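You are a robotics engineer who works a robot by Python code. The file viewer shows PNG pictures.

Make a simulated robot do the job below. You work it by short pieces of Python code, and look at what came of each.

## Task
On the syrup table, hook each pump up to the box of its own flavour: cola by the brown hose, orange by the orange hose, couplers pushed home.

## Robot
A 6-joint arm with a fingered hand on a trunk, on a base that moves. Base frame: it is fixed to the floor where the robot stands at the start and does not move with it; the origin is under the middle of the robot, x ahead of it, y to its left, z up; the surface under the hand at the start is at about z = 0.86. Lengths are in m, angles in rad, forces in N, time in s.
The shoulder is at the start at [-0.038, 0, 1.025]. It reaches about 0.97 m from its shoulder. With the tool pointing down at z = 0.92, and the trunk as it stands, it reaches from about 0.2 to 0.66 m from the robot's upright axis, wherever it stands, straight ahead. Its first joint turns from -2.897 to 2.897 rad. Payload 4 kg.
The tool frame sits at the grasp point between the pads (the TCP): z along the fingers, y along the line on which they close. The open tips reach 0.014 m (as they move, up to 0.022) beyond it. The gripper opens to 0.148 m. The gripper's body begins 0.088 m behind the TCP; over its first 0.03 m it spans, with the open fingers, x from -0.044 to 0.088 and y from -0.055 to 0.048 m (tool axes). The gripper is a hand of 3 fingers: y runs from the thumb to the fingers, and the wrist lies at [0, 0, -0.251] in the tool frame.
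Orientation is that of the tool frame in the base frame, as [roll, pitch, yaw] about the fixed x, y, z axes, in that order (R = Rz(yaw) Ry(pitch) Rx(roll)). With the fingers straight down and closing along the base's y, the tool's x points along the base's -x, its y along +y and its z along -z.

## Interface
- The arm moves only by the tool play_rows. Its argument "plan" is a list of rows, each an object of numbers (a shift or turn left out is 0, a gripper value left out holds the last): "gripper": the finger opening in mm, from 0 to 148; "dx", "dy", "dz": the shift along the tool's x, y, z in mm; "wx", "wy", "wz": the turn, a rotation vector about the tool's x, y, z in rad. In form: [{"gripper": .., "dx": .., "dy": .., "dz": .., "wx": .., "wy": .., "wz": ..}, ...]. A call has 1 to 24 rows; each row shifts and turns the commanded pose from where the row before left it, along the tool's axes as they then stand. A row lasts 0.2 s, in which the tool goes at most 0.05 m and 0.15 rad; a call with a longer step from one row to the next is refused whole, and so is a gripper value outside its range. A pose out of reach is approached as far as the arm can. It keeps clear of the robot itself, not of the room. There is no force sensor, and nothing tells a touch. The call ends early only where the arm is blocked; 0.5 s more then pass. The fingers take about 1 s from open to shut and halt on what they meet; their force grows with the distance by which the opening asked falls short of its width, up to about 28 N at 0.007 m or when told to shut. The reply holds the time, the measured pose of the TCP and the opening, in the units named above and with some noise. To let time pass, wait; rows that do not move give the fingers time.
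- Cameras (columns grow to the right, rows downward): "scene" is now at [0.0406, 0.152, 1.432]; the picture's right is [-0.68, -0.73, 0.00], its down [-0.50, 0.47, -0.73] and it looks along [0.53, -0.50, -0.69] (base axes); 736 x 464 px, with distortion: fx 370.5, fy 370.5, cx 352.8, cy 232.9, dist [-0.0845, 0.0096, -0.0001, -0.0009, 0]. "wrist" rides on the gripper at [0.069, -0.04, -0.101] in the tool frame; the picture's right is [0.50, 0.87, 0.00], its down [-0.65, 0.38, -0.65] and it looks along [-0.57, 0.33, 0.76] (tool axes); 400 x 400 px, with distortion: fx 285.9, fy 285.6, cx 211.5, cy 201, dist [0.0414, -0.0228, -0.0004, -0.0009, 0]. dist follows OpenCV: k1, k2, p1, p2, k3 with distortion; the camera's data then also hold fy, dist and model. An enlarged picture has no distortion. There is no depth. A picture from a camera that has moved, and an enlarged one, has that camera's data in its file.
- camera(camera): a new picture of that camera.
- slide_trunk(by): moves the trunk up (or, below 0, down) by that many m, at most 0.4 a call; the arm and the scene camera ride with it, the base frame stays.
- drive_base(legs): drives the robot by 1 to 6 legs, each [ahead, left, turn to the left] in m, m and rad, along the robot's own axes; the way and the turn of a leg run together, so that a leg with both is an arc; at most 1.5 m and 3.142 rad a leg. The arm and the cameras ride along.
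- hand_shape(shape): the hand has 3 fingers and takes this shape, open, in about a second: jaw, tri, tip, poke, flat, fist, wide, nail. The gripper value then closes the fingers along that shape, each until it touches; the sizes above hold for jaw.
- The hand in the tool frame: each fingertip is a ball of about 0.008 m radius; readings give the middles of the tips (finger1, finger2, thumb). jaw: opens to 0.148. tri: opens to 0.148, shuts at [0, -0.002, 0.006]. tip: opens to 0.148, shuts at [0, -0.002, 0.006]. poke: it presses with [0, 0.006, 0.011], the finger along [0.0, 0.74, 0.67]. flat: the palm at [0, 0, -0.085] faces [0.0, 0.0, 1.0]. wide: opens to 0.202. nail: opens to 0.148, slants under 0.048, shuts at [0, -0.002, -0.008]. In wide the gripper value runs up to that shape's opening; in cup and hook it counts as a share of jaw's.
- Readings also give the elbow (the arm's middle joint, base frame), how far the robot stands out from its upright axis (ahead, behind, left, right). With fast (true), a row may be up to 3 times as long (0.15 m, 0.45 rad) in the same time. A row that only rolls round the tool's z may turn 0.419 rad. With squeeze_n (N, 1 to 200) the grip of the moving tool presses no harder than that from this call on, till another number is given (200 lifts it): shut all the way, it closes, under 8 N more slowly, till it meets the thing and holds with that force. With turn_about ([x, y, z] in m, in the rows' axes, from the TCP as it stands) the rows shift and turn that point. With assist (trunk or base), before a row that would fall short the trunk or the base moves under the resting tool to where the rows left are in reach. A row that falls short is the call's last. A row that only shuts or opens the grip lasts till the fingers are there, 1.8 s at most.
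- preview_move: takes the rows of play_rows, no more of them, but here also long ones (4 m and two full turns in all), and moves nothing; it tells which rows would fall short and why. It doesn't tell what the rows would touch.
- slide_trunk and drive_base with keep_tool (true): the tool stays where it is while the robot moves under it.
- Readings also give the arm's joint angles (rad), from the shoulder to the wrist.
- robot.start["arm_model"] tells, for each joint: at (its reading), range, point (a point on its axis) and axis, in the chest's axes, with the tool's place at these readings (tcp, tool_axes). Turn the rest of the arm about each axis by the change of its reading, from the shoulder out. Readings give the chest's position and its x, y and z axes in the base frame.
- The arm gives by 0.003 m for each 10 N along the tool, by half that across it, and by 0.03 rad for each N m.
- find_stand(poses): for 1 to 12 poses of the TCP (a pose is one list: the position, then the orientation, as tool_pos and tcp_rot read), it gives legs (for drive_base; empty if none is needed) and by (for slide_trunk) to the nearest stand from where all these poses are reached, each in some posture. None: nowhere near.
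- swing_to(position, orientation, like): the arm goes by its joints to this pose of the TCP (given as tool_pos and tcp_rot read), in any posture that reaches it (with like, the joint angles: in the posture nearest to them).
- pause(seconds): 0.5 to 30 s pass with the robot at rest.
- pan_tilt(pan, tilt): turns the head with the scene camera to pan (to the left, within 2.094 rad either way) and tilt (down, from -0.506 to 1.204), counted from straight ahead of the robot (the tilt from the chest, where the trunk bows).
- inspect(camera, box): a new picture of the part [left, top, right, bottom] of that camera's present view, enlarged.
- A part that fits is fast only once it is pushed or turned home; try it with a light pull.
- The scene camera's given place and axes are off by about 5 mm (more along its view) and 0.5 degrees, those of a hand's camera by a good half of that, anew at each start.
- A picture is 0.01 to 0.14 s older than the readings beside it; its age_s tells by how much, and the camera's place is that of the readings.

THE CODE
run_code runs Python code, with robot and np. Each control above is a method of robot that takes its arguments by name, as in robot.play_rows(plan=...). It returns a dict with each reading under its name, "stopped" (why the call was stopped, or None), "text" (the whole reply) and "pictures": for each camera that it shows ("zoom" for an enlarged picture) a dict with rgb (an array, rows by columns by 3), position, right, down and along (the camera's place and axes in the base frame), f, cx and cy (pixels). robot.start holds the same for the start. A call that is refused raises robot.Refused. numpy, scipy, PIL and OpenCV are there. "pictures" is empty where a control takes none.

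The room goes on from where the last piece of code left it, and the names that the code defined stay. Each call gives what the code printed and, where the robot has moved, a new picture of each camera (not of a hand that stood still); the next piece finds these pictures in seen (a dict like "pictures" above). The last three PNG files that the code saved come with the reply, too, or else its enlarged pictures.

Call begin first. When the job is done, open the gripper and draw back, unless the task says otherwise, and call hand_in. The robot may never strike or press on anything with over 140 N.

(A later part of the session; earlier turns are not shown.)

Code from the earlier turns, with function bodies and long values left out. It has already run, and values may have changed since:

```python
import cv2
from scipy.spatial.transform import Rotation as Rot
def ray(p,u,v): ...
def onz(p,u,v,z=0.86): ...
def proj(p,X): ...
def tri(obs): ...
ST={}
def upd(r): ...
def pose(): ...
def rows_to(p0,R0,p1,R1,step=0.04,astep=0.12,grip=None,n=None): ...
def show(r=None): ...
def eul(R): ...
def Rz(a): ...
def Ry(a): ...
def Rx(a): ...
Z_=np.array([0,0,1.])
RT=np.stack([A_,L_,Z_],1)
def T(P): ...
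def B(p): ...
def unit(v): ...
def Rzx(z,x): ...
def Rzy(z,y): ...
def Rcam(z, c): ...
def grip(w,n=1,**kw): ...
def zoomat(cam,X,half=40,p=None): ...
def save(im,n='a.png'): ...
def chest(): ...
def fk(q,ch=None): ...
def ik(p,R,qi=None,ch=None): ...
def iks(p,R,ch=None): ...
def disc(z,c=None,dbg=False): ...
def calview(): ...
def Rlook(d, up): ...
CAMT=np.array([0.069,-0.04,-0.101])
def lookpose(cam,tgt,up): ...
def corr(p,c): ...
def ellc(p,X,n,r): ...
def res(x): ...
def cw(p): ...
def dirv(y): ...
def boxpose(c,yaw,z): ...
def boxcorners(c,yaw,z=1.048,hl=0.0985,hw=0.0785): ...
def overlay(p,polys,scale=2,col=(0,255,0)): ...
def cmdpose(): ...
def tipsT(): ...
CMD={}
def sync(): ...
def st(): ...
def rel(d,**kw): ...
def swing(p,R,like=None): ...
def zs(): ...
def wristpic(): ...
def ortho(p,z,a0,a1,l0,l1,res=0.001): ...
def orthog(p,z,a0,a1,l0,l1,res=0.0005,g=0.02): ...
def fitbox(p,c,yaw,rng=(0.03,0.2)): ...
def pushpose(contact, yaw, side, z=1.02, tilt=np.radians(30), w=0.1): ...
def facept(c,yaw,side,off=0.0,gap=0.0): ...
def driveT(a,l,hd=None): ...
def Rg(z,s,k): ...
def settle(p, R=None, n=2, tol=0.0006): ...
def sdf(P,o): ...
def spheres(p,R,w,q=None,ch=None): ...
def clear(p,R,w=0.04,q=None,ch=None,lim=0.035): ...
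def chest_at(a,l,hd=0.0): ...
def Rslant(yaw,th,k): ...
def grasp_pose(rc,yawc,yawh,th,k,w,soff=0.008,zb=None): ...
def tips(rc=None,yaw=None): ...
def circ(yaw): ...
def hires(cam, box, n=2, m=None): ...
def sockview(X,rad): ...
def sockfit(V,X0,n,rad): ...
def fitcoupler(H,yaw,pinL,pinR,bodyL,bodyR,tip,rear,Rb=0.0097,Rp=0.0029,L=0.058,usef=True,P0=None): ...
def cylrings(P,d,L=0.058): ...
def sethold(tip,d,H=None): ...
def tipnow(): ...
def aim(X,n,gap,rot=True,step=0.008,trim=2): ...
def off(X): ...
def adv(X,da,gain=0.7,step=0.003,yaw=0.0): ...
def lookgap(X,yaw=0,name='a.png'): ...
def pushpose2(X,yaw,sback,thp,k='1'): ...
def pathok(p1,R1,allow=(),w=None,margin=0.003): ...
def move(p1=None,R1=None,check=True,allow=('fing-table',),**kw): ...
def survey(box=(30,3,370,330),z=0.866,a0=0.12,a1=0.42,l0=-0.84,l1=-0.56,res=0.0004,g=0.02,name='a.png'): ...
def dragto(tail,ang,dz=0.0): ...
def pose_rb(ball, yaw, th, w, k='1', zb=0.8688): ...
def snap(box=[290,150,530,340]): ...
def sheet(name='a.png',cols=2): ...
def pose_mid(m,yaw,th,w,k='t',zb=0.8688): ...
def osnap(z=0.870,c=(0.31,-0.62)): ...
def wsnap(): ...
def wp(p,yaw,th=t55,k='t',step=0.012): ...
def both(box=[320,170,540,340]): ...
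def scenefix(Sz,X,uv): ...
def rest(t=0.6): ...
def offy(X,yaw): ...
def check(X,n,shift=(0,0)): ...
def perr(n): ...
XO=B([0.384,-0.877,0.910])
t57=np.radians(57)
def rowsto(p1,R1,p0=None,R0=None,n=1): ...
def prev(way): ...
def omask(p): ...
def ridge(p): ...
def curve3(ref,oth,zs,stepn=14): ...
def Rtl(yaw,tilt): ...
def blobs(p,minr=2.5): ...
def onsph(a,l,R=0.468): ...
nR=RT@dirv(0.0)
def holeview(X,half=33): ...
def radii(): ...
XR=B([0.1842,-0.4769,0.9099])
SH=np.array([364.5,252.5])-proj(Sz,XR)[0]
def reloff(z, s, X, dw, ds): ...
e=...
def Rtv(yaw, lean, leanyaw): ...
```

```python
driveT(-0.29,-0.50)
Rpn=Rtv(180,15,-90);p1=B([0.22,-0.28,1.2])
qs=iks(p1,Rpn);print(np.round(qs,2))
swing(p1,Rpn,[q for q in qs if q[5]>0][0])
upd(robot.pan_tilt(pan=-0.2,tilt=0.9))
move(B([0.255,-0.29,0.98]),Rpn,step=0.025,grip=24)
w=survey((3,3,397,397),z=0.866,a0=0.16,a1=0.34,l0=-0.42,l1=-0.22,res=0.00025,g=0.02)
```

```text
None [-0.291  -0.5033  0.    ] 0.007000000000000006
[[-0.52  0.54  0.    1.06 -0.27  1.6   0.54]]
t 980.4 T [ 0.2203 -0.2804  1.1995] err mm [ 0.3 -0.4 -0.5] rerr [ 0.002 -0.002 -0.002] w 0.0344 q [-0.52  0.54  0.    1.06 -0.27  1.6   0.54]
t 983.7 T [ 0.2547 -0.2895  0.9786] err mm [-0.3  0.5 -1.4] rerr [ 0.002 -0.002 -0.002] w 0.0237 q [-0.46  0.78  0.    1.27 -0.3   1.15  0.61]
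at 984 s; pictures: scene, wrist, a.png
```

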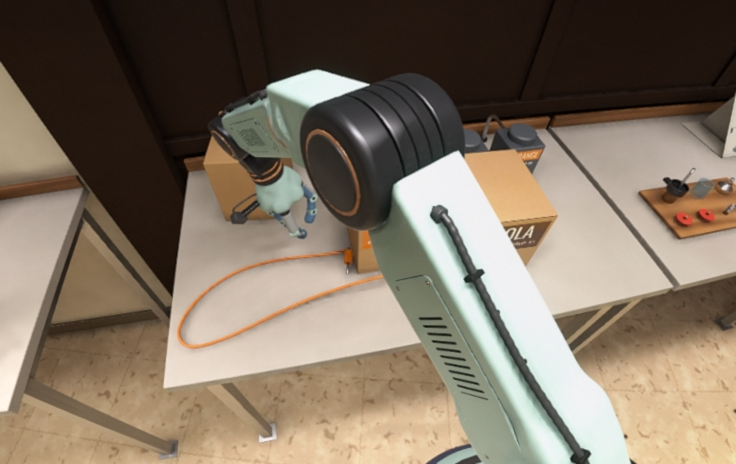

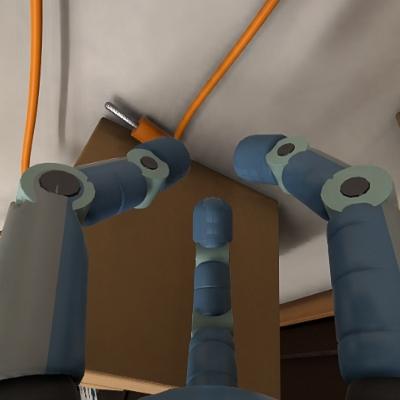

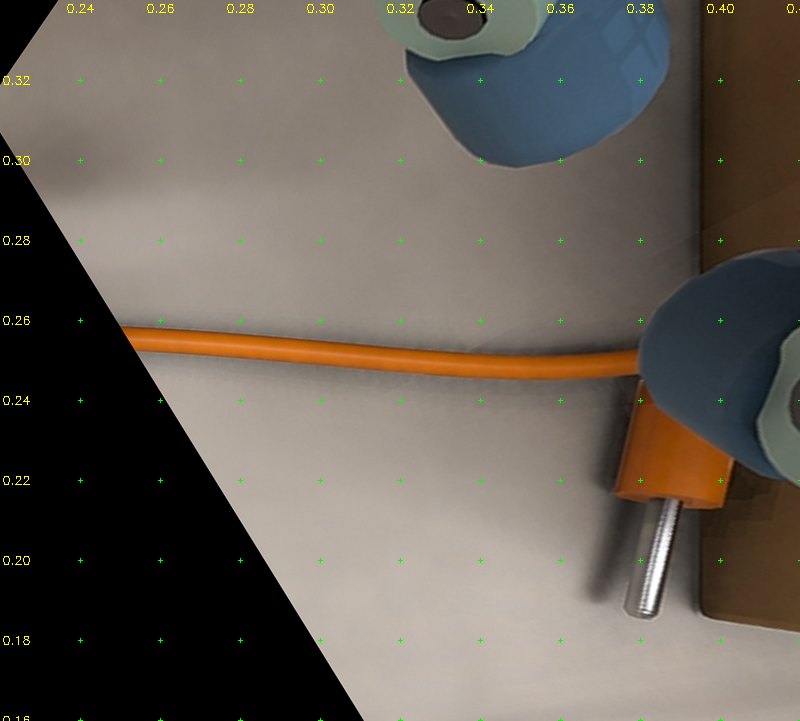

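```python
Rpn=Rtv(180,8,-90);Pp=np.array([0.254,-0.336,0.0])
move(B(Pp+[0,0.004,0.91]),Rpn,step=0.015,grip=27)
move(B(Pp+[0,0,0.882]),Rpn,step=0.006);print(np.round(tipsT(),4))
for i in range(6):
    rel([0,0,-0.002],check=False,quiet=True);e=pose()[0][2]-CMD['p'][2];print(round(e*1000,1),np.round(tipsT()[:,2],4))
    if e>0.0015 or CMD['p'][2]<0.8735:break
a=wristpic()['rgb']
grip(0,squeeze_n=6);rest(0.8);print(radii(),np.round(tipsT(),4));b=wristpic()['rgb']
rel([0,0.01,0.025],step=0.005,check=False);rest(0.5);print(radii());c=wristpic()['rgb']
save(cv2.resize(np.hstack([a,b,c]),None,fx=1.3,fy=1.3),'a.png')
```

```text
t 985.7 T [ 0.2548 -0.3316  0.9102] err mm [0.8 0.4 0.2] rerr [ 0.003 -0.004 -0.003] w 0.0268 q [-0.34  0.8   0.    1.44 -0.21  0.88  0.49]
t 987.0 T [ 0.2533 -0.3367  0.8813] err mm [-0.7 -0.7 -0.7] rerr [ 0.003 -0.002 -0.004] w 0.0268 q [-0.34  0.84  0.    1.44 -0.22  0.83  0.5 ]
[[ 0.2645 -0.3193  0.8725]
 [ 0.2633 -0.3556  0.8787]
 [ 0.2323 -0.3374  0.8758]]
0.2 [0.8714 0.8776 0.8747]
-0.1 [0.8691 0.8753 0.8724]
0.2 [0.8676 0.8736 0.8706]
2.1 [0.869  0.8734 0.8706]
[13.3 11.5  9.5] [[ 0.2616 -0.324   0.8697]
 [ 0.2611 -0.3446  0.8713]
 [ 0.2449 -0.3353  0.8699]]
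t 992.7 T [ 0.2544 -0.3255  0.899 ] err mm [0.4 0.5 0. ] rerr [ 0.003 -0.002 -0.004] w 0.001 q [-0.35  0.82  0.    1.43 -0.21  0.87  0.5 ]
[12.3 11.2  9. ]
at 993 s; pictures: scene, wrist, a.png
```

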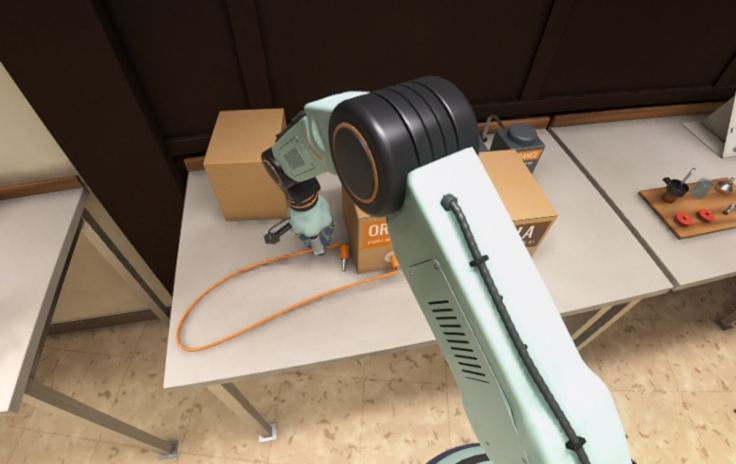

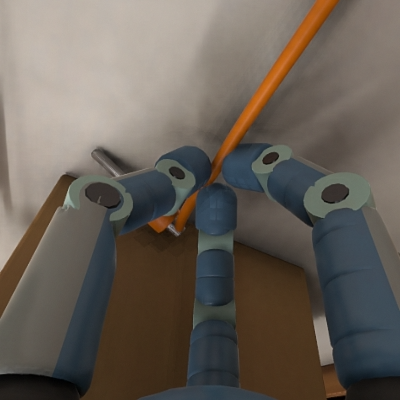

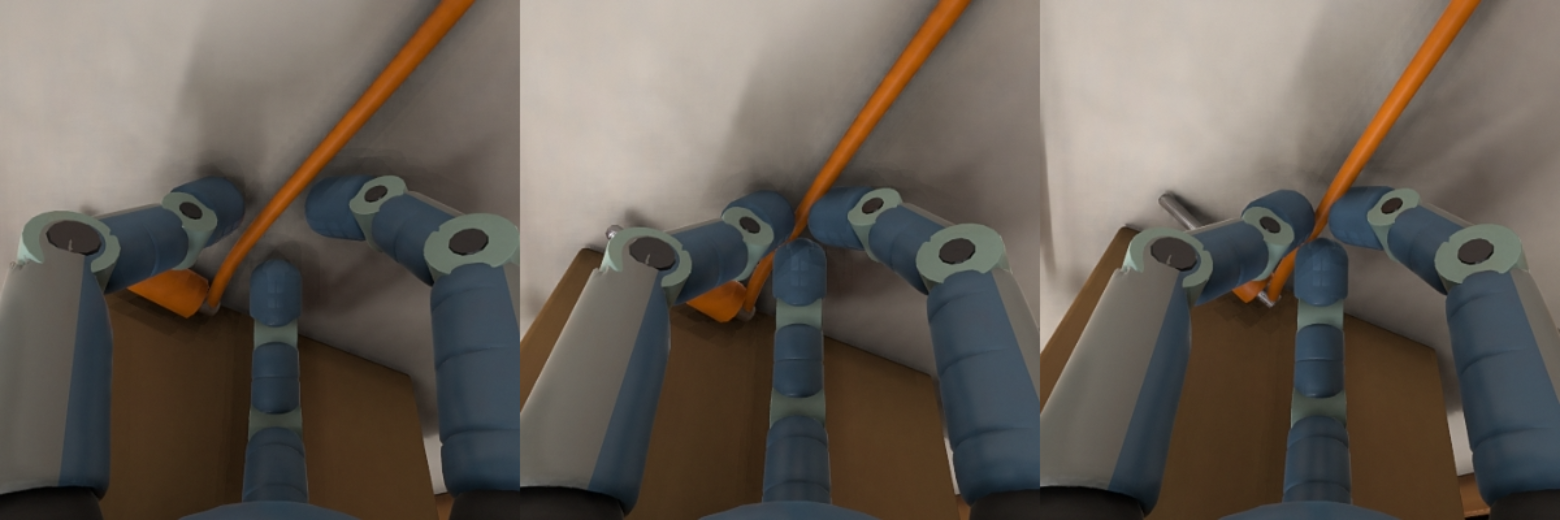

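```python
ims=[];bx=[150,200,520,440]
move(B([0.21,-0.29,1.0]),Rtv(180,0,-90),step=0.007);print(radii());snap(bx)
move(B([0.10,-0.33,1.05]),Rtv(185,0,-90),step=0.008);print(radii());snap(bx)
move(B([0.03,-0.45,1.04]),Rtv(185,0,-90),step=0.008);print(radii());snap(bx)
save(np.hstack([cv2.resize(i,(555,360)) for i in ims]),'a.png')
```

```text
t 997.1 T [ 0.2086 -0.2891  1.0001] err mm [-1.4  0.9  0.1] rerr [-0.    -0.001 -0.001] w 0.001 q [-0.39  0.57  0.    1.58 -0.04  0.91  0.43]
[13.9 11.2  8.9]
t 1000.8 T [ 0.0989 -0.3294  1.0487] err mm [-1.1  0.6 -1.3] rerr [-0.     0.003 -0.001] w 0.001 q [-0.41  0.24  0.    1.98 -0.04  0.85  0.36]
[13.9 11.2  8.9]
t 1004.9 T [ 0.0285 -0.4497  1.0387] err mm [-1.5  0.3 -1.3] rerr [ 0.002  0.005 -0.001] w 0.001 q [-0.15  0.02  0.    2.31 -0.02  0.72  0.08]
[13.9 11.2  8.9]
at 1005 s; pictures: scene, wrist, a.png
```

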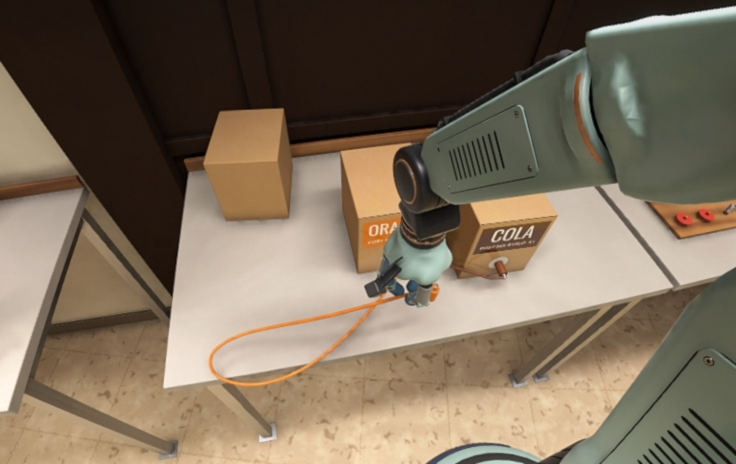

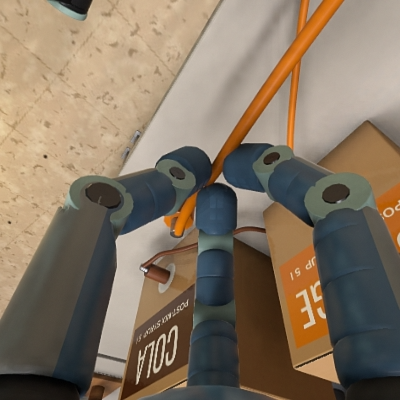

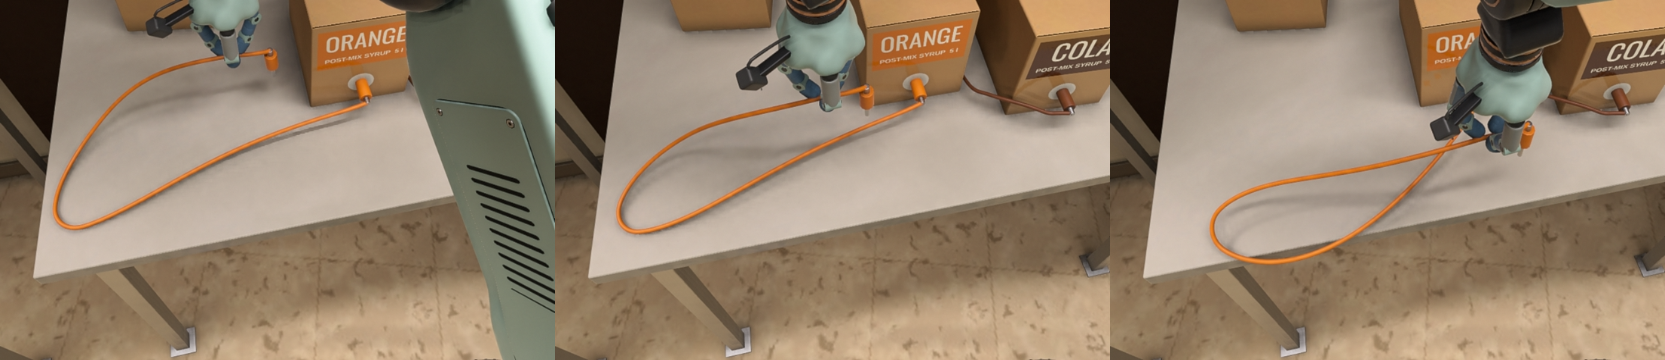

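```python
ims=[];bx=[150,170,520,410]
move(B([0.10,-0.38,1.14]),Rtv(180,0,0),step=0.008);print(radii())
x,y,h=ST['robot x, y, heading'];d=Rz(-h)@(B([-0.43,-0.38,0])-[x,y,0])
r=upd(robot.drive_base(legs=[[float(d[0]),float(d[1]),0]],keep_tool=True));sync();print(r['stopped'],T([*ST['robot x, y, heading'][:2],0]));st();print(radii());snap(bx)
BC=T([*ST['robot x, y, heading'][:2],0])
for t in (20,35,50,70):
    q,e=ik(B([0.10,BC[1],1.14]),Rtv(180,t,0));print(t,np.round(q,2),round(e,4))
save(ims[0],'a.png')
```

```text
t 1012.7 T [ 0.0986 -0.3785  1.1392] err mm [-1.4  1.5 -0.8] rerr [-0.001  0.002  0.003] w 0.0 q [-0.3   0.07  0.    1.91 -0.03  1.07  0.32]
[9.7 9.8 8.9]
None [-0.4273 -0.3694  0.    ]
t 1017.1 T [ 0.0985 -0.3788  1.139 ] err mm [0. 0. 0.] rerr [0. 0. 0.] w 0.0 q [ 0.01  0.38  0.    1.46  0.    1.21 -0.01]
[9.7 9.8 8.9]
20 [-0.01  0.17  0.    1.81 -0.01  0.72  0.02] 0.0
35 [-0.01  0.07  0.    2.05 -0.04  0.32  0.05] 0.0
50 [-0.01  0.03  0.    2.26  0.15 -0.11 -0.14] 0.0
70 [-0.02  0.12  0.    2.46  0.03 -0.75 -0.02] 0.0
at 1017 s; pictures: scene, wrist, a.png
```

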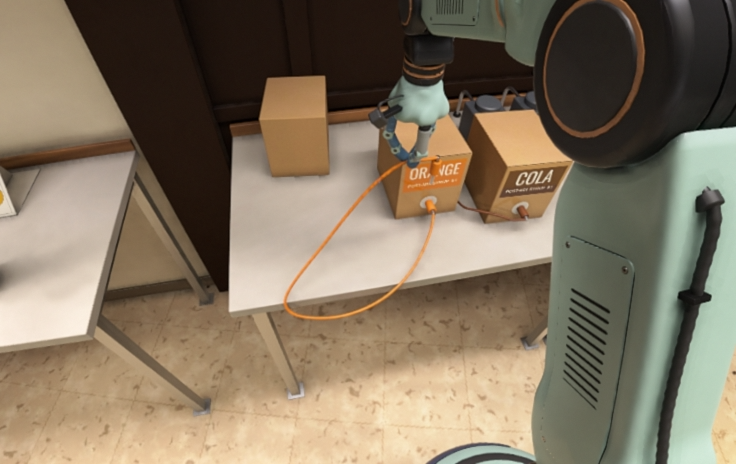

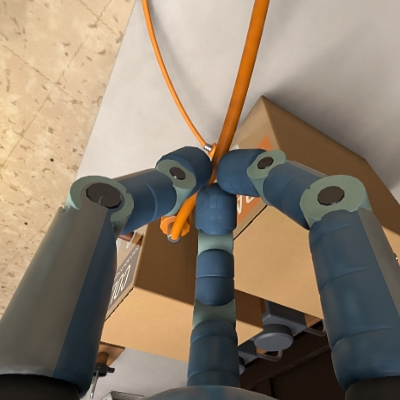

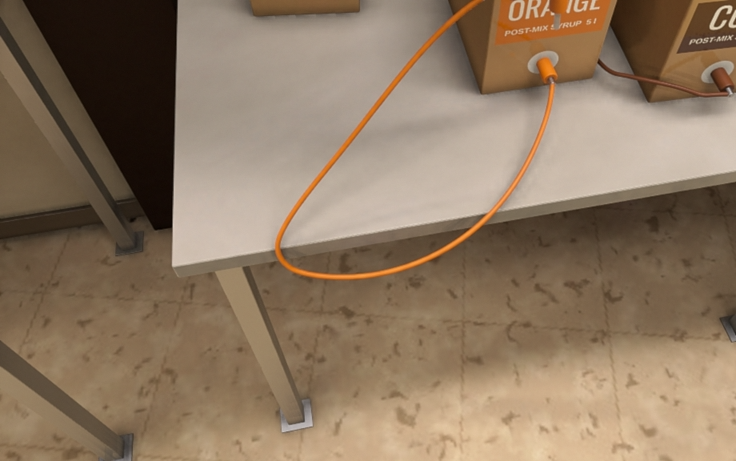

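```python
ims=[];bx=[200,130,480,330]
move(B([0.17,-0.27,1.05]),Rtv(180,5,0),step=0.012);print(radii())
move(B([0.25,-0.24,0.955]),Rtv(180,10,0),step=0.010);print(radii());snap(bx)
move(B([0.25,-0.24,0.937]),step=0.005);snap(bx)
move(B([0.22,-0.24,0.925]),step=0.005)
move(B([0.195,-0.24,0.90]),step=0.005)
move(B([0.187,-0.24,0.880]),step=0.005);print(radii());snap(bx)
save(np.hstack([cv2.resize(i,(555,396)) for i in ims]),'a.png')
```

```text
t 1024.2 T [ 0.1716 -0.2689  1.0493] err mm [ 1.6  1.1 -0.7] rerr [-0.001  0.001 -0.002] w 0.0001 q [-0.18  0.62  0.    1.32 -0.04  1.03  0.21]
[9.7 9.8 8.9]
t 1027.3 T [ 0.2501 -0.24    0.955 ] err mm [ 0.1 -0.   0. ] rerr [-0.003  0.001  0.003] w 0.0001 q [-0.2   0.92  0.    1.03 -0.07  0.93  0.24]
[ 9.5 11.2  8.9]
t 1028.4 T [ 0.2502 -0.2396  0.9374] err mm [0.2 0.4 0.4] rerr [-0.003  0.001  0.   ] w 0.0001 q [-0.2   0.94  0.    1.04 -0.07  0.9   0.24]
t 1030.3 T [ 0.2199 -0.2386  0.9264] err mm [-0.1  1.4  1.4] rerr [-0.001  0.001  0.   ] w 0.0001 q [-0.21  0.87  0.    1.22 -0.08  0.79  0.27]
t 1032.3 T [ 0.1946 -0.239   0.9013] err mm [-0.4  1.   1.3] rerr [-0.001  0.001  0.   ] w 0.0001 q [-0.22  0.85  0.    1.35 -0.1   0.68  0.29]
t 1033.6 T [ 0.1874 -0.2394  0.8808] err mm [0.4 0.6 0.8] rerr [-0.001  0.001  0.   ] w 0.0001 q [-0.22  0.87  0.    1.39 -0.1   0.63  0.3 ]
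[ 9.5 11.2  8.9]
at 1034 s; pictures: scene, wrist, a.png
```

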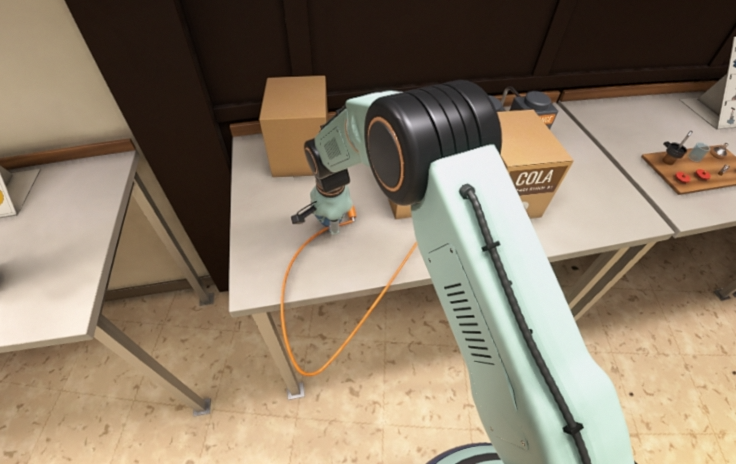

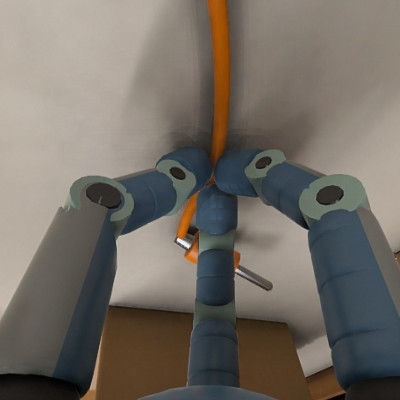

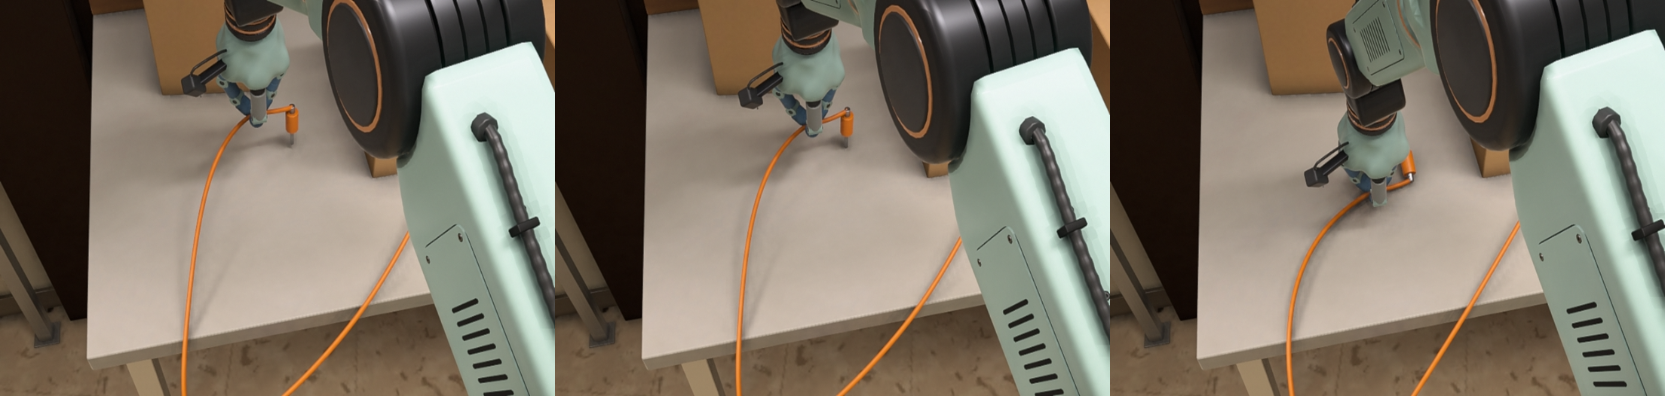

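```python
ims=[];bx=[200,130,480,400]
rel([0,0,-0.003],check=False)
grip(14);rest(0.5);grip(30);rest(1);snap(bx)
rel([0,0,0.05],step=0.008,check=False);rest(1);snap(bx)
rel([0,-0.0,0.05],step=0.015);grip(34)
save(np.hstack([cv2.resize(i,(555,535)) for i in ims]),'a.png')
w=survey((3,3,397,397),z=0.870,a0=0.10,a1=0.32,l0=-0.40,l1=-0.16,res=0.0003,g=0.02,name='b.png')
```

```text
t 1034.3 T [ 0.1879 -0.2385  0.879 ] err mm [0.9 1.5 2. ] rerr [-0.001  0.001  0.   ] w 0.0001 q [-0.22  0.87  0.    1.39 -0.1   0.62  0.3 ]
t 1040.2 T [ 0.1871 -0.2405  0.9283] err mm [ 0.1 -0.5  1.3] rerr [-0.001  0.001  0.   ] w 0.0293 q [-0.22  0.79  0.    1.4  -0.09  0.7   0.29]
t 1042.7 T [ 0.1867 -0.2392  0.9759] err mm [-0.3  0.8 -1.1] rerr [-0.001  0.001  0.   ] w 0.0293 q [-0.23  0.72  0.    1.38 -0.09  0.79  0.28]
at 1043 s; pictures: scene, wrist, a.png, b.png
```

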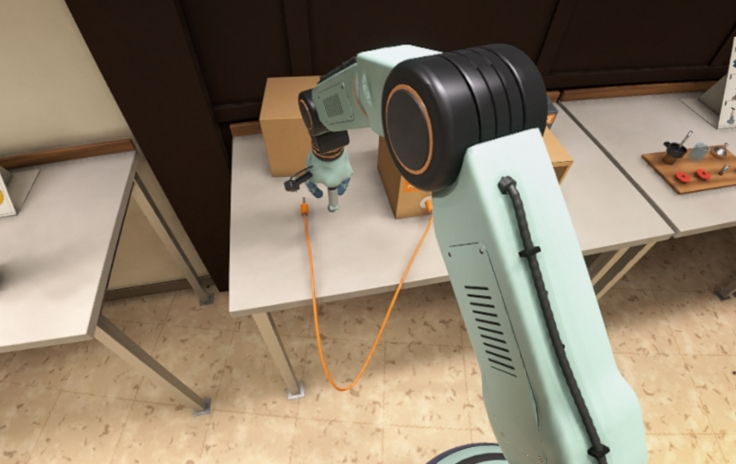

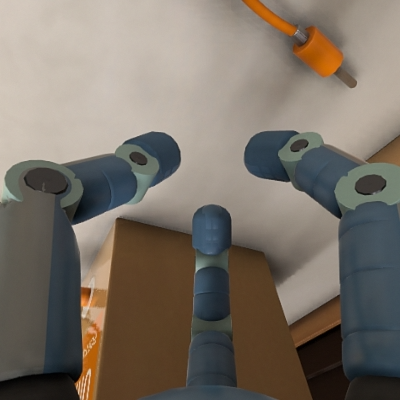

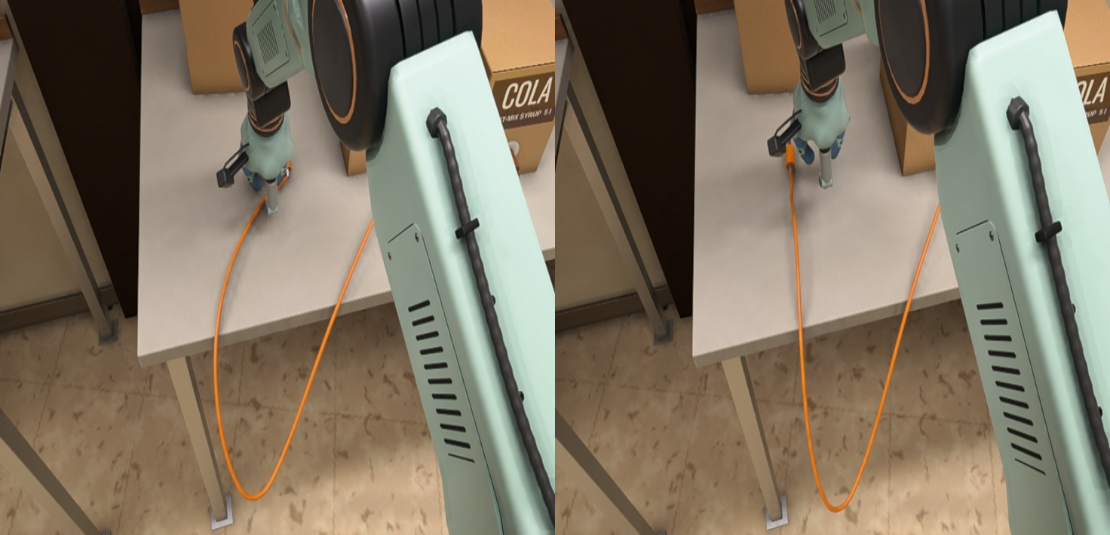

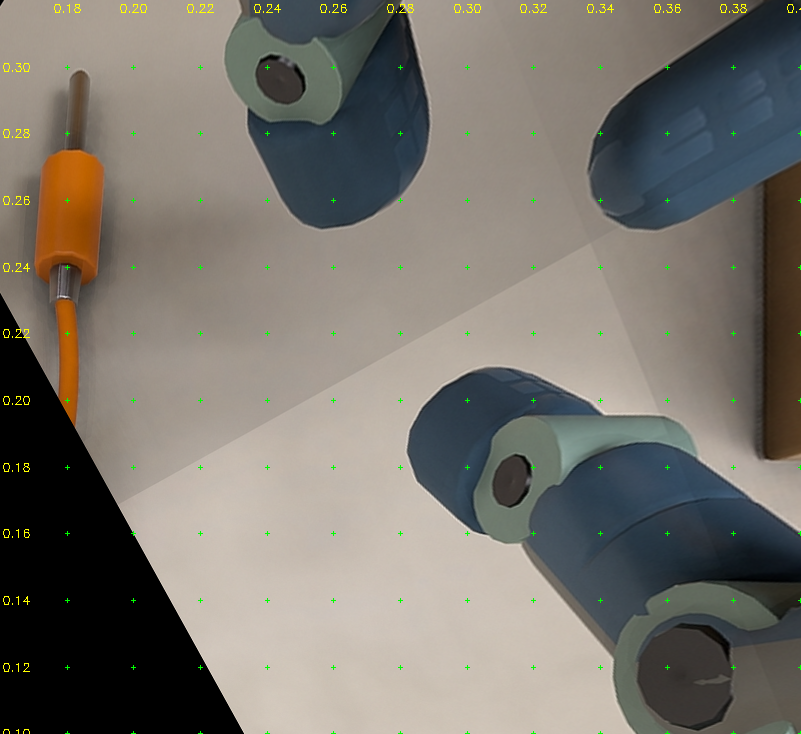

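```python
rcA=np.array([0.240,-0.1795]);yA=np.radians(-4)
def Rroll(yaw,th,k,roll): return Rot.from_rotvec(RT@dirv(np.radians(yaw))*np.radians(roll)).as_matrix()@Rslant(np.radians(yaw),th,k)
for roll in (0,25,-25): print(roll,RT.T@Rroll(0,t57,'1',roll)@CAMT)
for ba,bl in [(-0.42,-0.60),(-0.40,-0.66),(-0.36,-0.58)]:
    ch=chest_at(ba,bl);print('base',ba,bl);q=np.array([-0.7,0.9,0,1.6,1.2,-0.8,0.6])
    for nm,(pp,RR) in dict(grasp=grasp_pose(rcA,yA,yA,t57,'1',0.032,0.011),w1=(B([0.17,-0.28,1.0]),Rroll(0,t57,'1',0)),w2=(B([0.10,-0.40,1.10]),Rroll(0,t57,'1',0)),w3=(B([0.08,-0.55,1.12]),Rroll(0,t57,'1',0)),w3b=(B([0.06,-0.70,1.11]),Rroll(0,t57,'1',10)),w4=(B([0.08,-0.87,1.04]),Rroll(0,t57,'1',20)),w5=(B([0.20,-0.88,0.96]),Rroll(0,t57,'1',25)),pump=(B([0.358,-0.881,0.918]),Rroll(0,t57,'1',25)),push=(B([0.335,-0.877,0.912]),Rroll(0,np.radians(70),'1',25))).items():
        q,e=ik(pp,RR,q,ch);print('   ',nm,np.round(q,2),round(e,4),clear(pp,RR,0.02,q,ch,0.03))
```

```text
0 [-0.0631  0.0691  0.0884]
25 [-0.0631  0.0253  0.1093]
-25 [-0.0631  0.1     0.0509]
base -0.42 -0.6
    grasp [-0.73  1.22  0.    1.03  1.53 -0.69 -0.02] 0.0 ['fing-table 3']
    w1 [-0.69  0.69  0.    1.78  1.16 -0.67  0.36] 0.0 []
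    w2 [-0.58  0.25  0.    2.21  1.04 -0.6   0.39] 0.0 []
    w3 [-0.19  0.04  0.    2.43  0.41 -0.44  0.77] 0.0 []
    w3b [ 0.41  0.08  0.    2.44 -0.87 -0.6   1.77] 0.0 []
    w4 [ 0.8   0.51  0.    2.07 -1.35 -0.9   2.05] 0.0 []
    w5 [ 0.66  0.85  0.    1.66 -1.3  -0.84  2.21] 0.0 []
    pump [ 0.52  1.22  0.    0.92 -1.57 -0.68  2.71] 0.0 ['fing-opump 3']
    push [ 0.51  1.19  0.    1.2  -0.97 -0.81  2.12] 0.0 ['fing-opump 29', 'fing-table 15']
base -0.4 -0.66
    grasp [-0.82  1.32  0.    0.81  1.71 -0.76 -0.19] 0.0 ['fing-table 3']
    w1 [-0.8   0.75  0.    1.68  1.33 -0.71  0.24] 0.0 []
    w2 [-0.73  0.3   0.    2.15  1.24 -0.68  0.29] 0.0 []
    w3 [-0.4   0.04  0.    2.43  0.78 -0.52  0.54] 0.0 []
    w3b [ 0.22 -0.01  0.    2.55 -0.58 -0.55  1.59] 0.0 []
    w4 [ 0.73  0.42  0.    2.26 -1.2  -0.89  1.92] 0.0 []
    w5 [ 0.59  0.76  0.    1.86 -1.13 -0.85  2.04] 0.0 []
    pump [ 0.45  1.09  0.    1.22 -1.31 -0.65  2.43] 0.0 ['fing-opump 3']
    push [ 0.44  1.09  0.    1.43 -0.79 -0.86  1.93] 0.0 ['fing-opump 29', 'fing-table 15']
base -0.36 -0.58
    grasp [-0.78  1.09  0.    1.36  1.35 -0.75  0.27] 0.0 ['fing-table 3']
    w1 [-0.74  0.6   0.    2.    1.08 -0.75  0.51] 0.0 []
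    w2 [-0.63  0.14  0.    2.4   1.01 -0.66  0.47] 0.0 []
    w3 [-0.16 -0.09  0.    2.57  0.36 -0.41  0.79] 0.0111 []
    w3b [ 0.57 -0.01  0.    2.57 -1.05 -0.7   1.82] 0.0022 []
    w4 [ 0.94  0.48  0.    2.15 -1.44 -0.98  2.01] 0.0 []
    w5 [ 0.76  0.8   0.    1.79 -1.33 -0.92  2.12] 0.0 []
    pump [ 0.59  1.11  0.    1.19 -1.44 -0.75  2.48] 0.0 ['fing-opump 3']
    push [ 0.59  1.11  0.    1.4  -0.97 -0.92  2.01] 0.0 ['fing-opump 29', 'fing-table 15']
at 1043 s; pictures: none, as the robot has not moved
```

```python
move(B([0.10,-0.30,1.2]),step=0.03)
driveT(-0.42,-0.62)
upd(robot.pan_tilt(pan=-0.2,tilt=0.8))
R25=Rroll(0,t57,'1',25);p1=B([0.08,-0.85,1.2])
qs=iks(p1,R25);print(np.round(qs,2))
swing(p1,R25,[q for q in qs if q[5]<0][0])
move(B([0.16,-0.88,1.02]),R25,step=0.03)
move(B([0.28,-0.88,0.93]),R25,step=0.02)
```

```text
t 1045.6 T [ 0.0999 -0.3003  1.1998] err mm [-0.1 -0.3 -0.2] rerr [-0.001  0.001  0.   ] w 0.0335 q [-0.15  0.25  0.    1.49 -0.05  1.14  0.17]
None [-0.4206 -0.6261  0.    ] 0.007000000000000006
[[ 0.78  0.16  0.    2.03 -1.65 -0.9   2.62]
 [ 0.78  0.16  0.    2.03  1.49  0.9  -0.52]]
t 1052.9 T [ 0.0809 -0.8499  1.2018] err mm [0.9 0.1 1.8] rerr [0.003 0.    0.003] w 0.0335 q [ 0.78  0.16  0.    2.03 -1.65 -0.9   2.63]
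t 1054.8 T [ 0.1603 -0.8799  1.0209] err mm [0.3 0.1 0.9] rerr [ 0.003 -0.002  0.005] w 0.0335 q [ 0.69  0.65  0.    1.85 -1.32 -0.86  2.22]
t 1056.9 T [ 0.2792 -0.8793  0.9303] err mm [-0.8  0.7  0.3] rerr [ 0.003 -0.002  0.004] w 0.0335 q [ 0.55  1.    0.    1.4  -1.3  -0.75  2.33]
at 1057 s; pictures: scene, wrist
```

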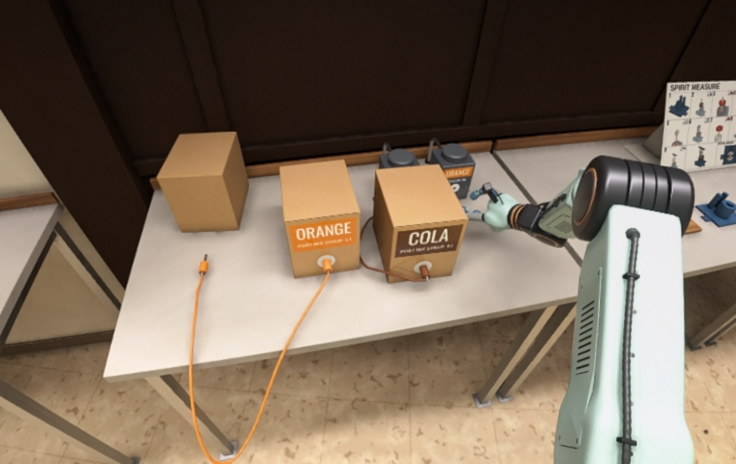

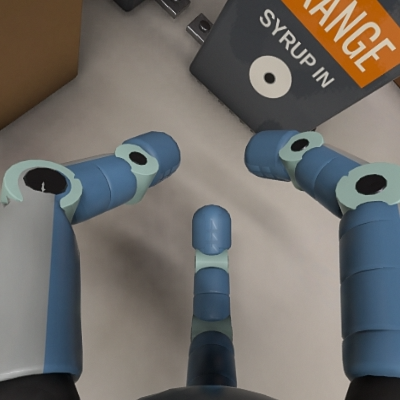

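```python
HV=[];V=[]
for P in ([0.28,-0.88,0.93],[0.325,-0.875,0.92],[0.32,-0.915,0.92],[0.30,-0.855,0.905],[0.33,-0.87,0.96],[0.335,-0.885,0.918]):
    move(B(P),R25,step=0.015,quiet=True);v=sockview(XO,0.015)
    if v is not None:V.append(v)
    HV.append(holeview(XO))
X1=sockfit(V,XO,nR,0.015)
X2,r=tri([(z,*c) for z,c,im in HV]);print(T(X2),r)
sz=zoomat('scene',X2,38);print(proj(sz,X2)[0]);save(sz['rgb'],'b.png')
save(np.hstack([im[60:340,60:340] for z,c,im in HV]),'a.png')
```

```text
no disc
socket [ 0.3866 -0.8765  0.9074] res mrad [ 1.2  0.7 -6.2  7.8  3.2 -4.7  2.5 -2.4  0.3 -2. ] dia [np.float64(30.5), np.float64(32.7), np.float64(31.4), np.float64(30.6), np.float64(30.4)]
[ 0.3859 -0.8764  0.9077] [0.0003, 0.0002, 0.0016, 0.0008, 0.0005, 0.0003]
[362.5766 231.3944]
at 1063 s; pictures: scene, wrist, b.png, a.png
```

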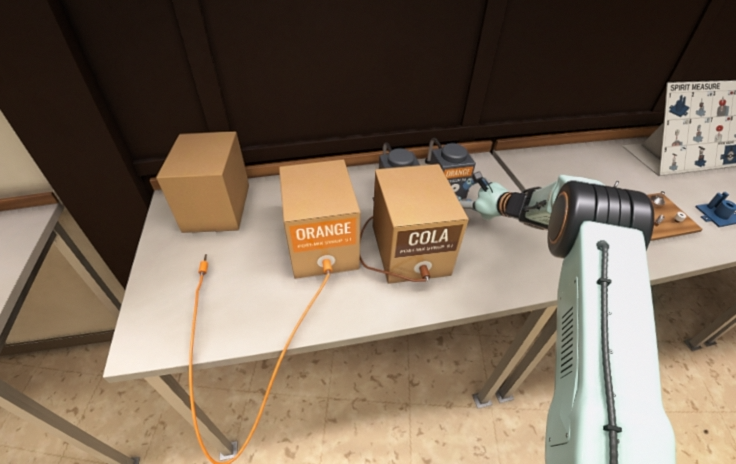

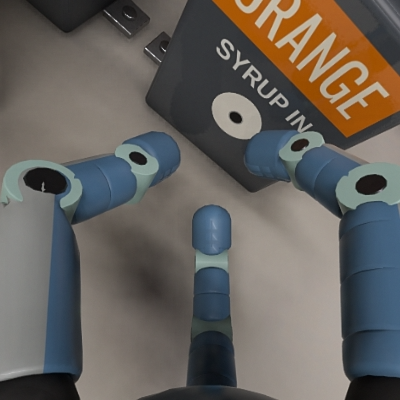

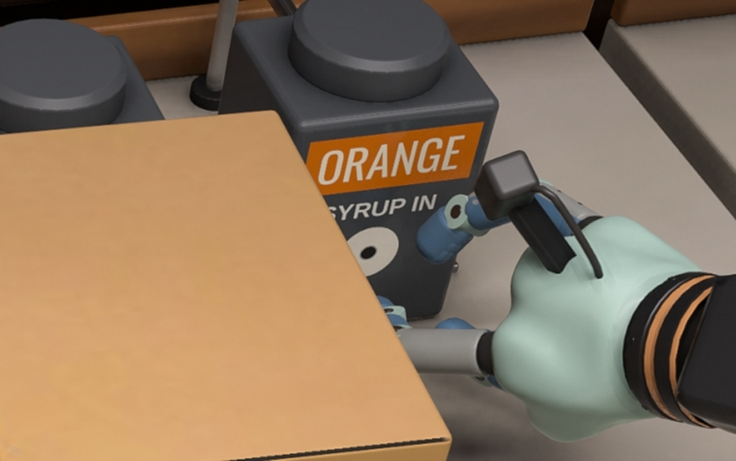

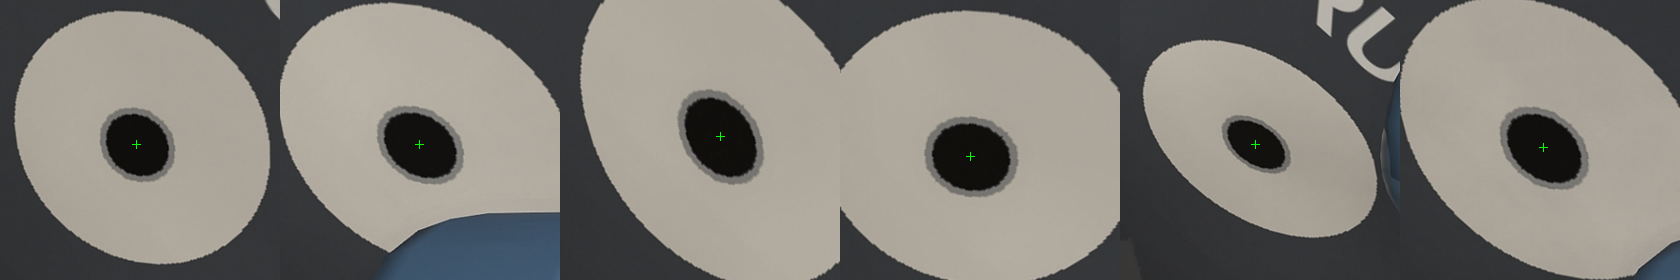

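```python
XO=B([0.3857,-0.8764,0.9080]);SHO=np.array([369,253])-proj(sz,XO)[0];print(SHO)
w=cw(hires('wrist',[120,30,360,230],2));save(orthog(w,0.861,0.34,0.46,-0.96,-0.80,0.0002,0.02),'b.png')
for P,roll in (([0.2,-0.88,0.98],25),([0.07,-0.85,1.08],20),([0.06,-0.70,1.12],10),([0.08,-0.55,1.12],0),([0.10,-0.40,1.10],0),([0.17,-0.25,1.0],0)):
    move(B(P),Rroll(0,t57,'1',roll),step=0.03,quiet=True)
pg,Rgr=grasp_pose(rcA,yA,yA,t57,'1',0.032,0.011)
move(pg+np.array([0,0,0.03])-RT@dirv(yA)*0.03,Rgr,step=0.02)
z=cw(hires('wrist',[60,30,260,230],2));save(orthog(z,0.870,0.21,0.33,-0.24,-0.12,0.00015,0.01),'a.png')
```

```text
[ 6.0735 21.8132]
t 1075.3 T [ 0.2232 -0.1785  0.914 ] err mm [ 0.7 -0.2  1.2] rerr [-0.002 -0.     0.002] w 0.0335 q [-0.79  1.15  0.    1.1   1.58 -0.74 -0.03]
at 1075 s; pictures: scene, wrist, b.png, a.png
```

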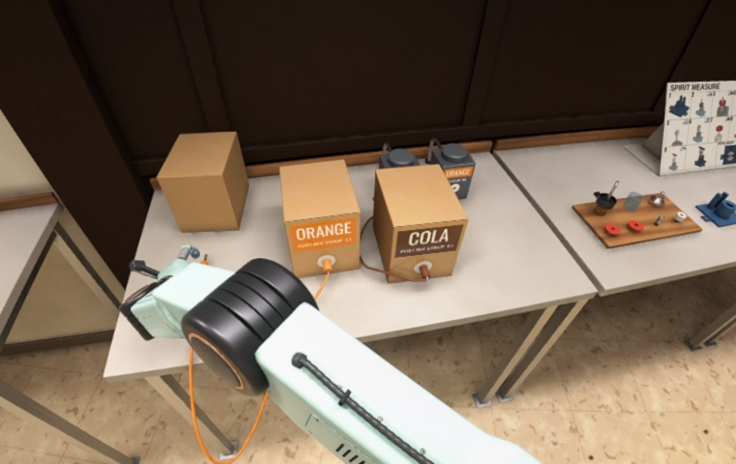

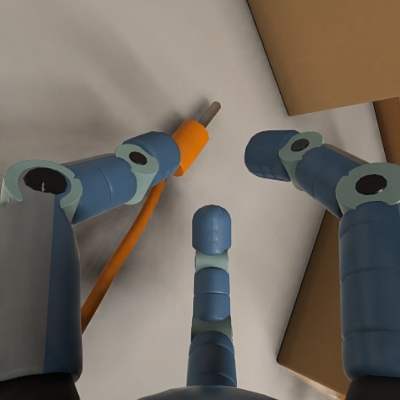

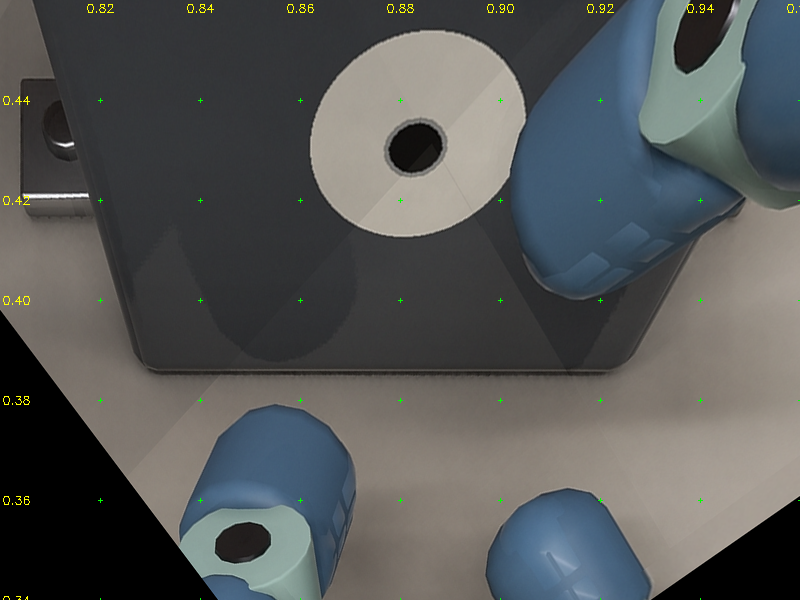

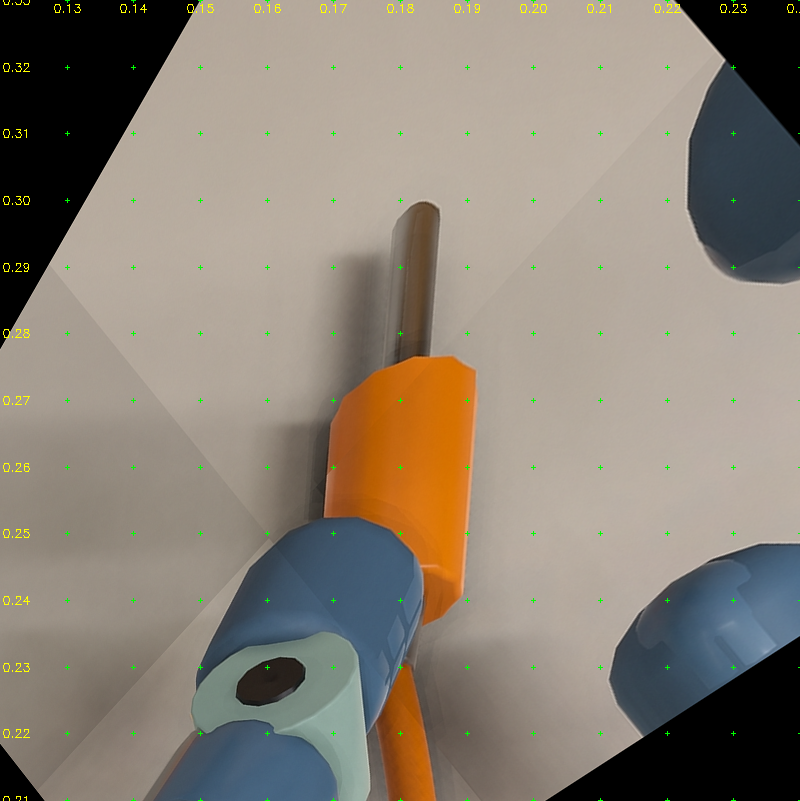

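```python
rcA=np.array([0.2392,-0.1789]);yA=np.radians(-3.6)
pg,Rgr=grasp_pose(rcA,yA,yA,t57,'1',0.033,0.011)
move(pg+np.array([0,0,0.016]),Rgr,step=0.008);tips(rcA,yA)
move(pg+np.array([0,0,0.001]),Rgr,step=0.004,check=False);tips(rcA,yA)
for i in range(6):
    rel([0,0,-0.0017],check=False,quiet=True);e=pose()[0][2]-CMD['p'][2];print(round(e*1000,1),end='');tips(rcA,yA)
    if e>0.0026:break
z=cw(hires('wrist',[110,70,310,270],2));save(z['rgb'],'a.png')
```

```text
t 1076.7 T [ 0.2519 -0.1815  0.8983] err mm [ 0.1 -1.8 -0.7] rerr [-0.001 -0.     0.003] w 0.0335 q [-0.75  1.23  0.    0.96  1.62 -0.7  -0.12]
 s,e,h mm [[31.4, -2.0, 45.2], [10.6, -24.4, 13.1], [11.4, 20.1, 13.4]] w 0.0335
t 1077.8 T [ 0.2534 -0.1802  0.8848] err mm [ 1.6 -0.5  0.8] rerr [-0.002 -0.001  0.004] w 0.0335 q [-0.75  1.26  0.    0.94  1.61 -0.7  -0.11]
 s,e,h mm [[32.7, -0.6, 31.7], [12.0, -23.1, -0.4], [12.8, 21.4, -0.1]] w 0.0335
0.5 s,e,h mm [[31.9, -1.9, 29.7], [11.2, -24.3, -2.4], [12.0, 20.2, -2.1]] w 0.0335
1.6 s,e,h mm [[32.9, 0.4, 29.1], [12.2, -22.1, -3.0], [13.0, 22.4, -2.7]] w 0.0335
3.0 s,e,h mm [[32.8, 0.6, 28.8], [12.8, -20.6, -3.3], [13.5, 21.5, -3.6]] w 0.0335
at 1079 s; pictures: scene, wrist, a.png
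```

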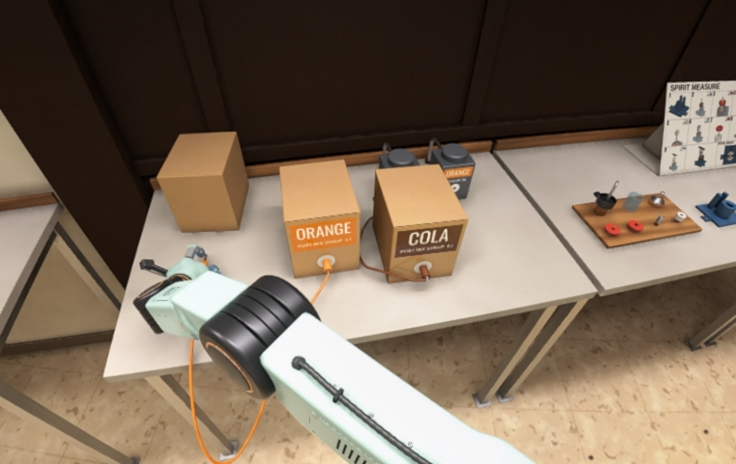

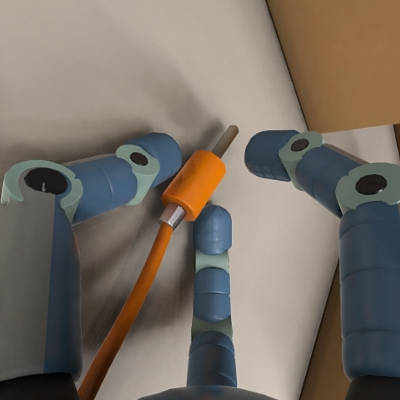

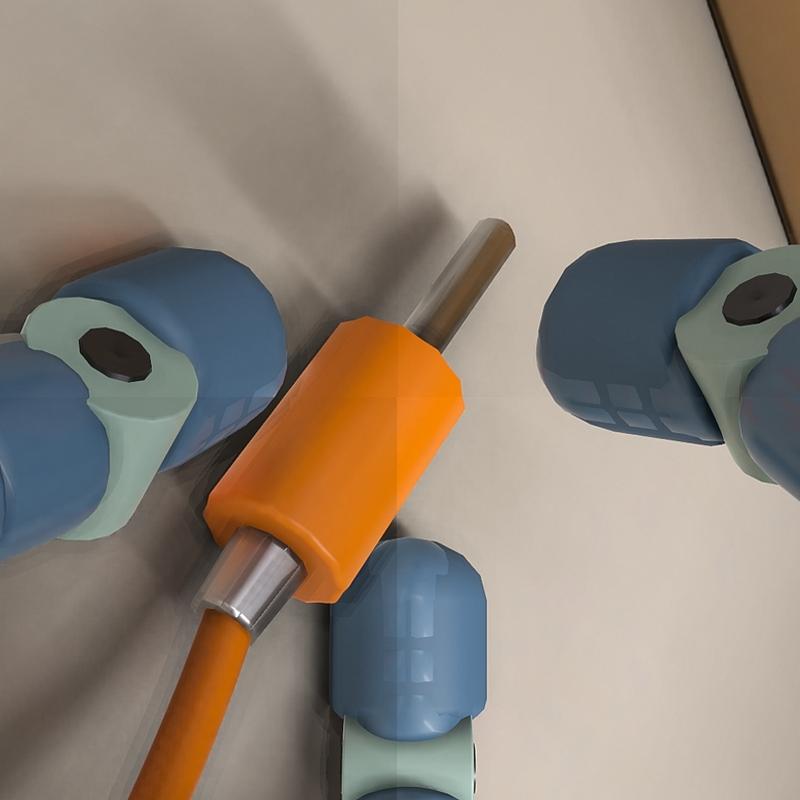

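```python
def wz(): return cv2.resize(robot.inspect(camera='wrist',box=[150,105,280,235])['pictures']['zoom']['rgb'],(520,520))
grip(6,squeeze_n=8);rest(0.8);tips(rcA,yA);circ(yA);print(radii());a=wz()
rel([0,0,0.012],step=0.004,check=False);circ(yA);print(radii())
rel([0,0,0.02],step=0.006,check=False);rest(0.5);circ(yA);print(radii());b=wz()
rest(6);circ(yA);print(radii());c=wz()
save(np.hstack([a,b,c]),'a.png')
```

```text
s,e,h mm [[22.9, 1.1, 18.3], [14.8, -14.7, -0.9], [14.5, 16.0, -1.3]] w 0.0204
 circle R 15.8, axis z 874.0, tips above axis [15.8 -3.4 -3.8]
[12.5 17.3 17.6]
t 1081.8 T [ 0.2531 -0.1796  0.8922] err mm [1.3 0.1 1.3] rerr [-0.001 -0.001 -0.   ] w 0.0204 q [-0.75  1.24  0.    0.94  1.62 -0.7  -0.12]
 circle R 16.1, axis z 885.3, tips above axis [16.1 -4.5 -3.5]
[12.5 18.5 17.6]
t 1083.0 T [ 0.253  -0.1802  0.9119] err mm [ 1.1 -0.6  1. ] rerr [-0.002 -0.002  0.003] w 0.0204 q [-0.75  1.2   0.    0.97  1.64 -0.7  -0.14]
 circle R 16.1, axis z 904.9, tips above axis [16.1 -4.5 -3.5]
[12.5 18.5 17.6]
 circle R 16.2, axis z 904.7, tips above axis [16.2 -3.7 -3.4]
[12.5 18.4 17.6]
at 1090 s; pictures: scene, wrist, a.png
```

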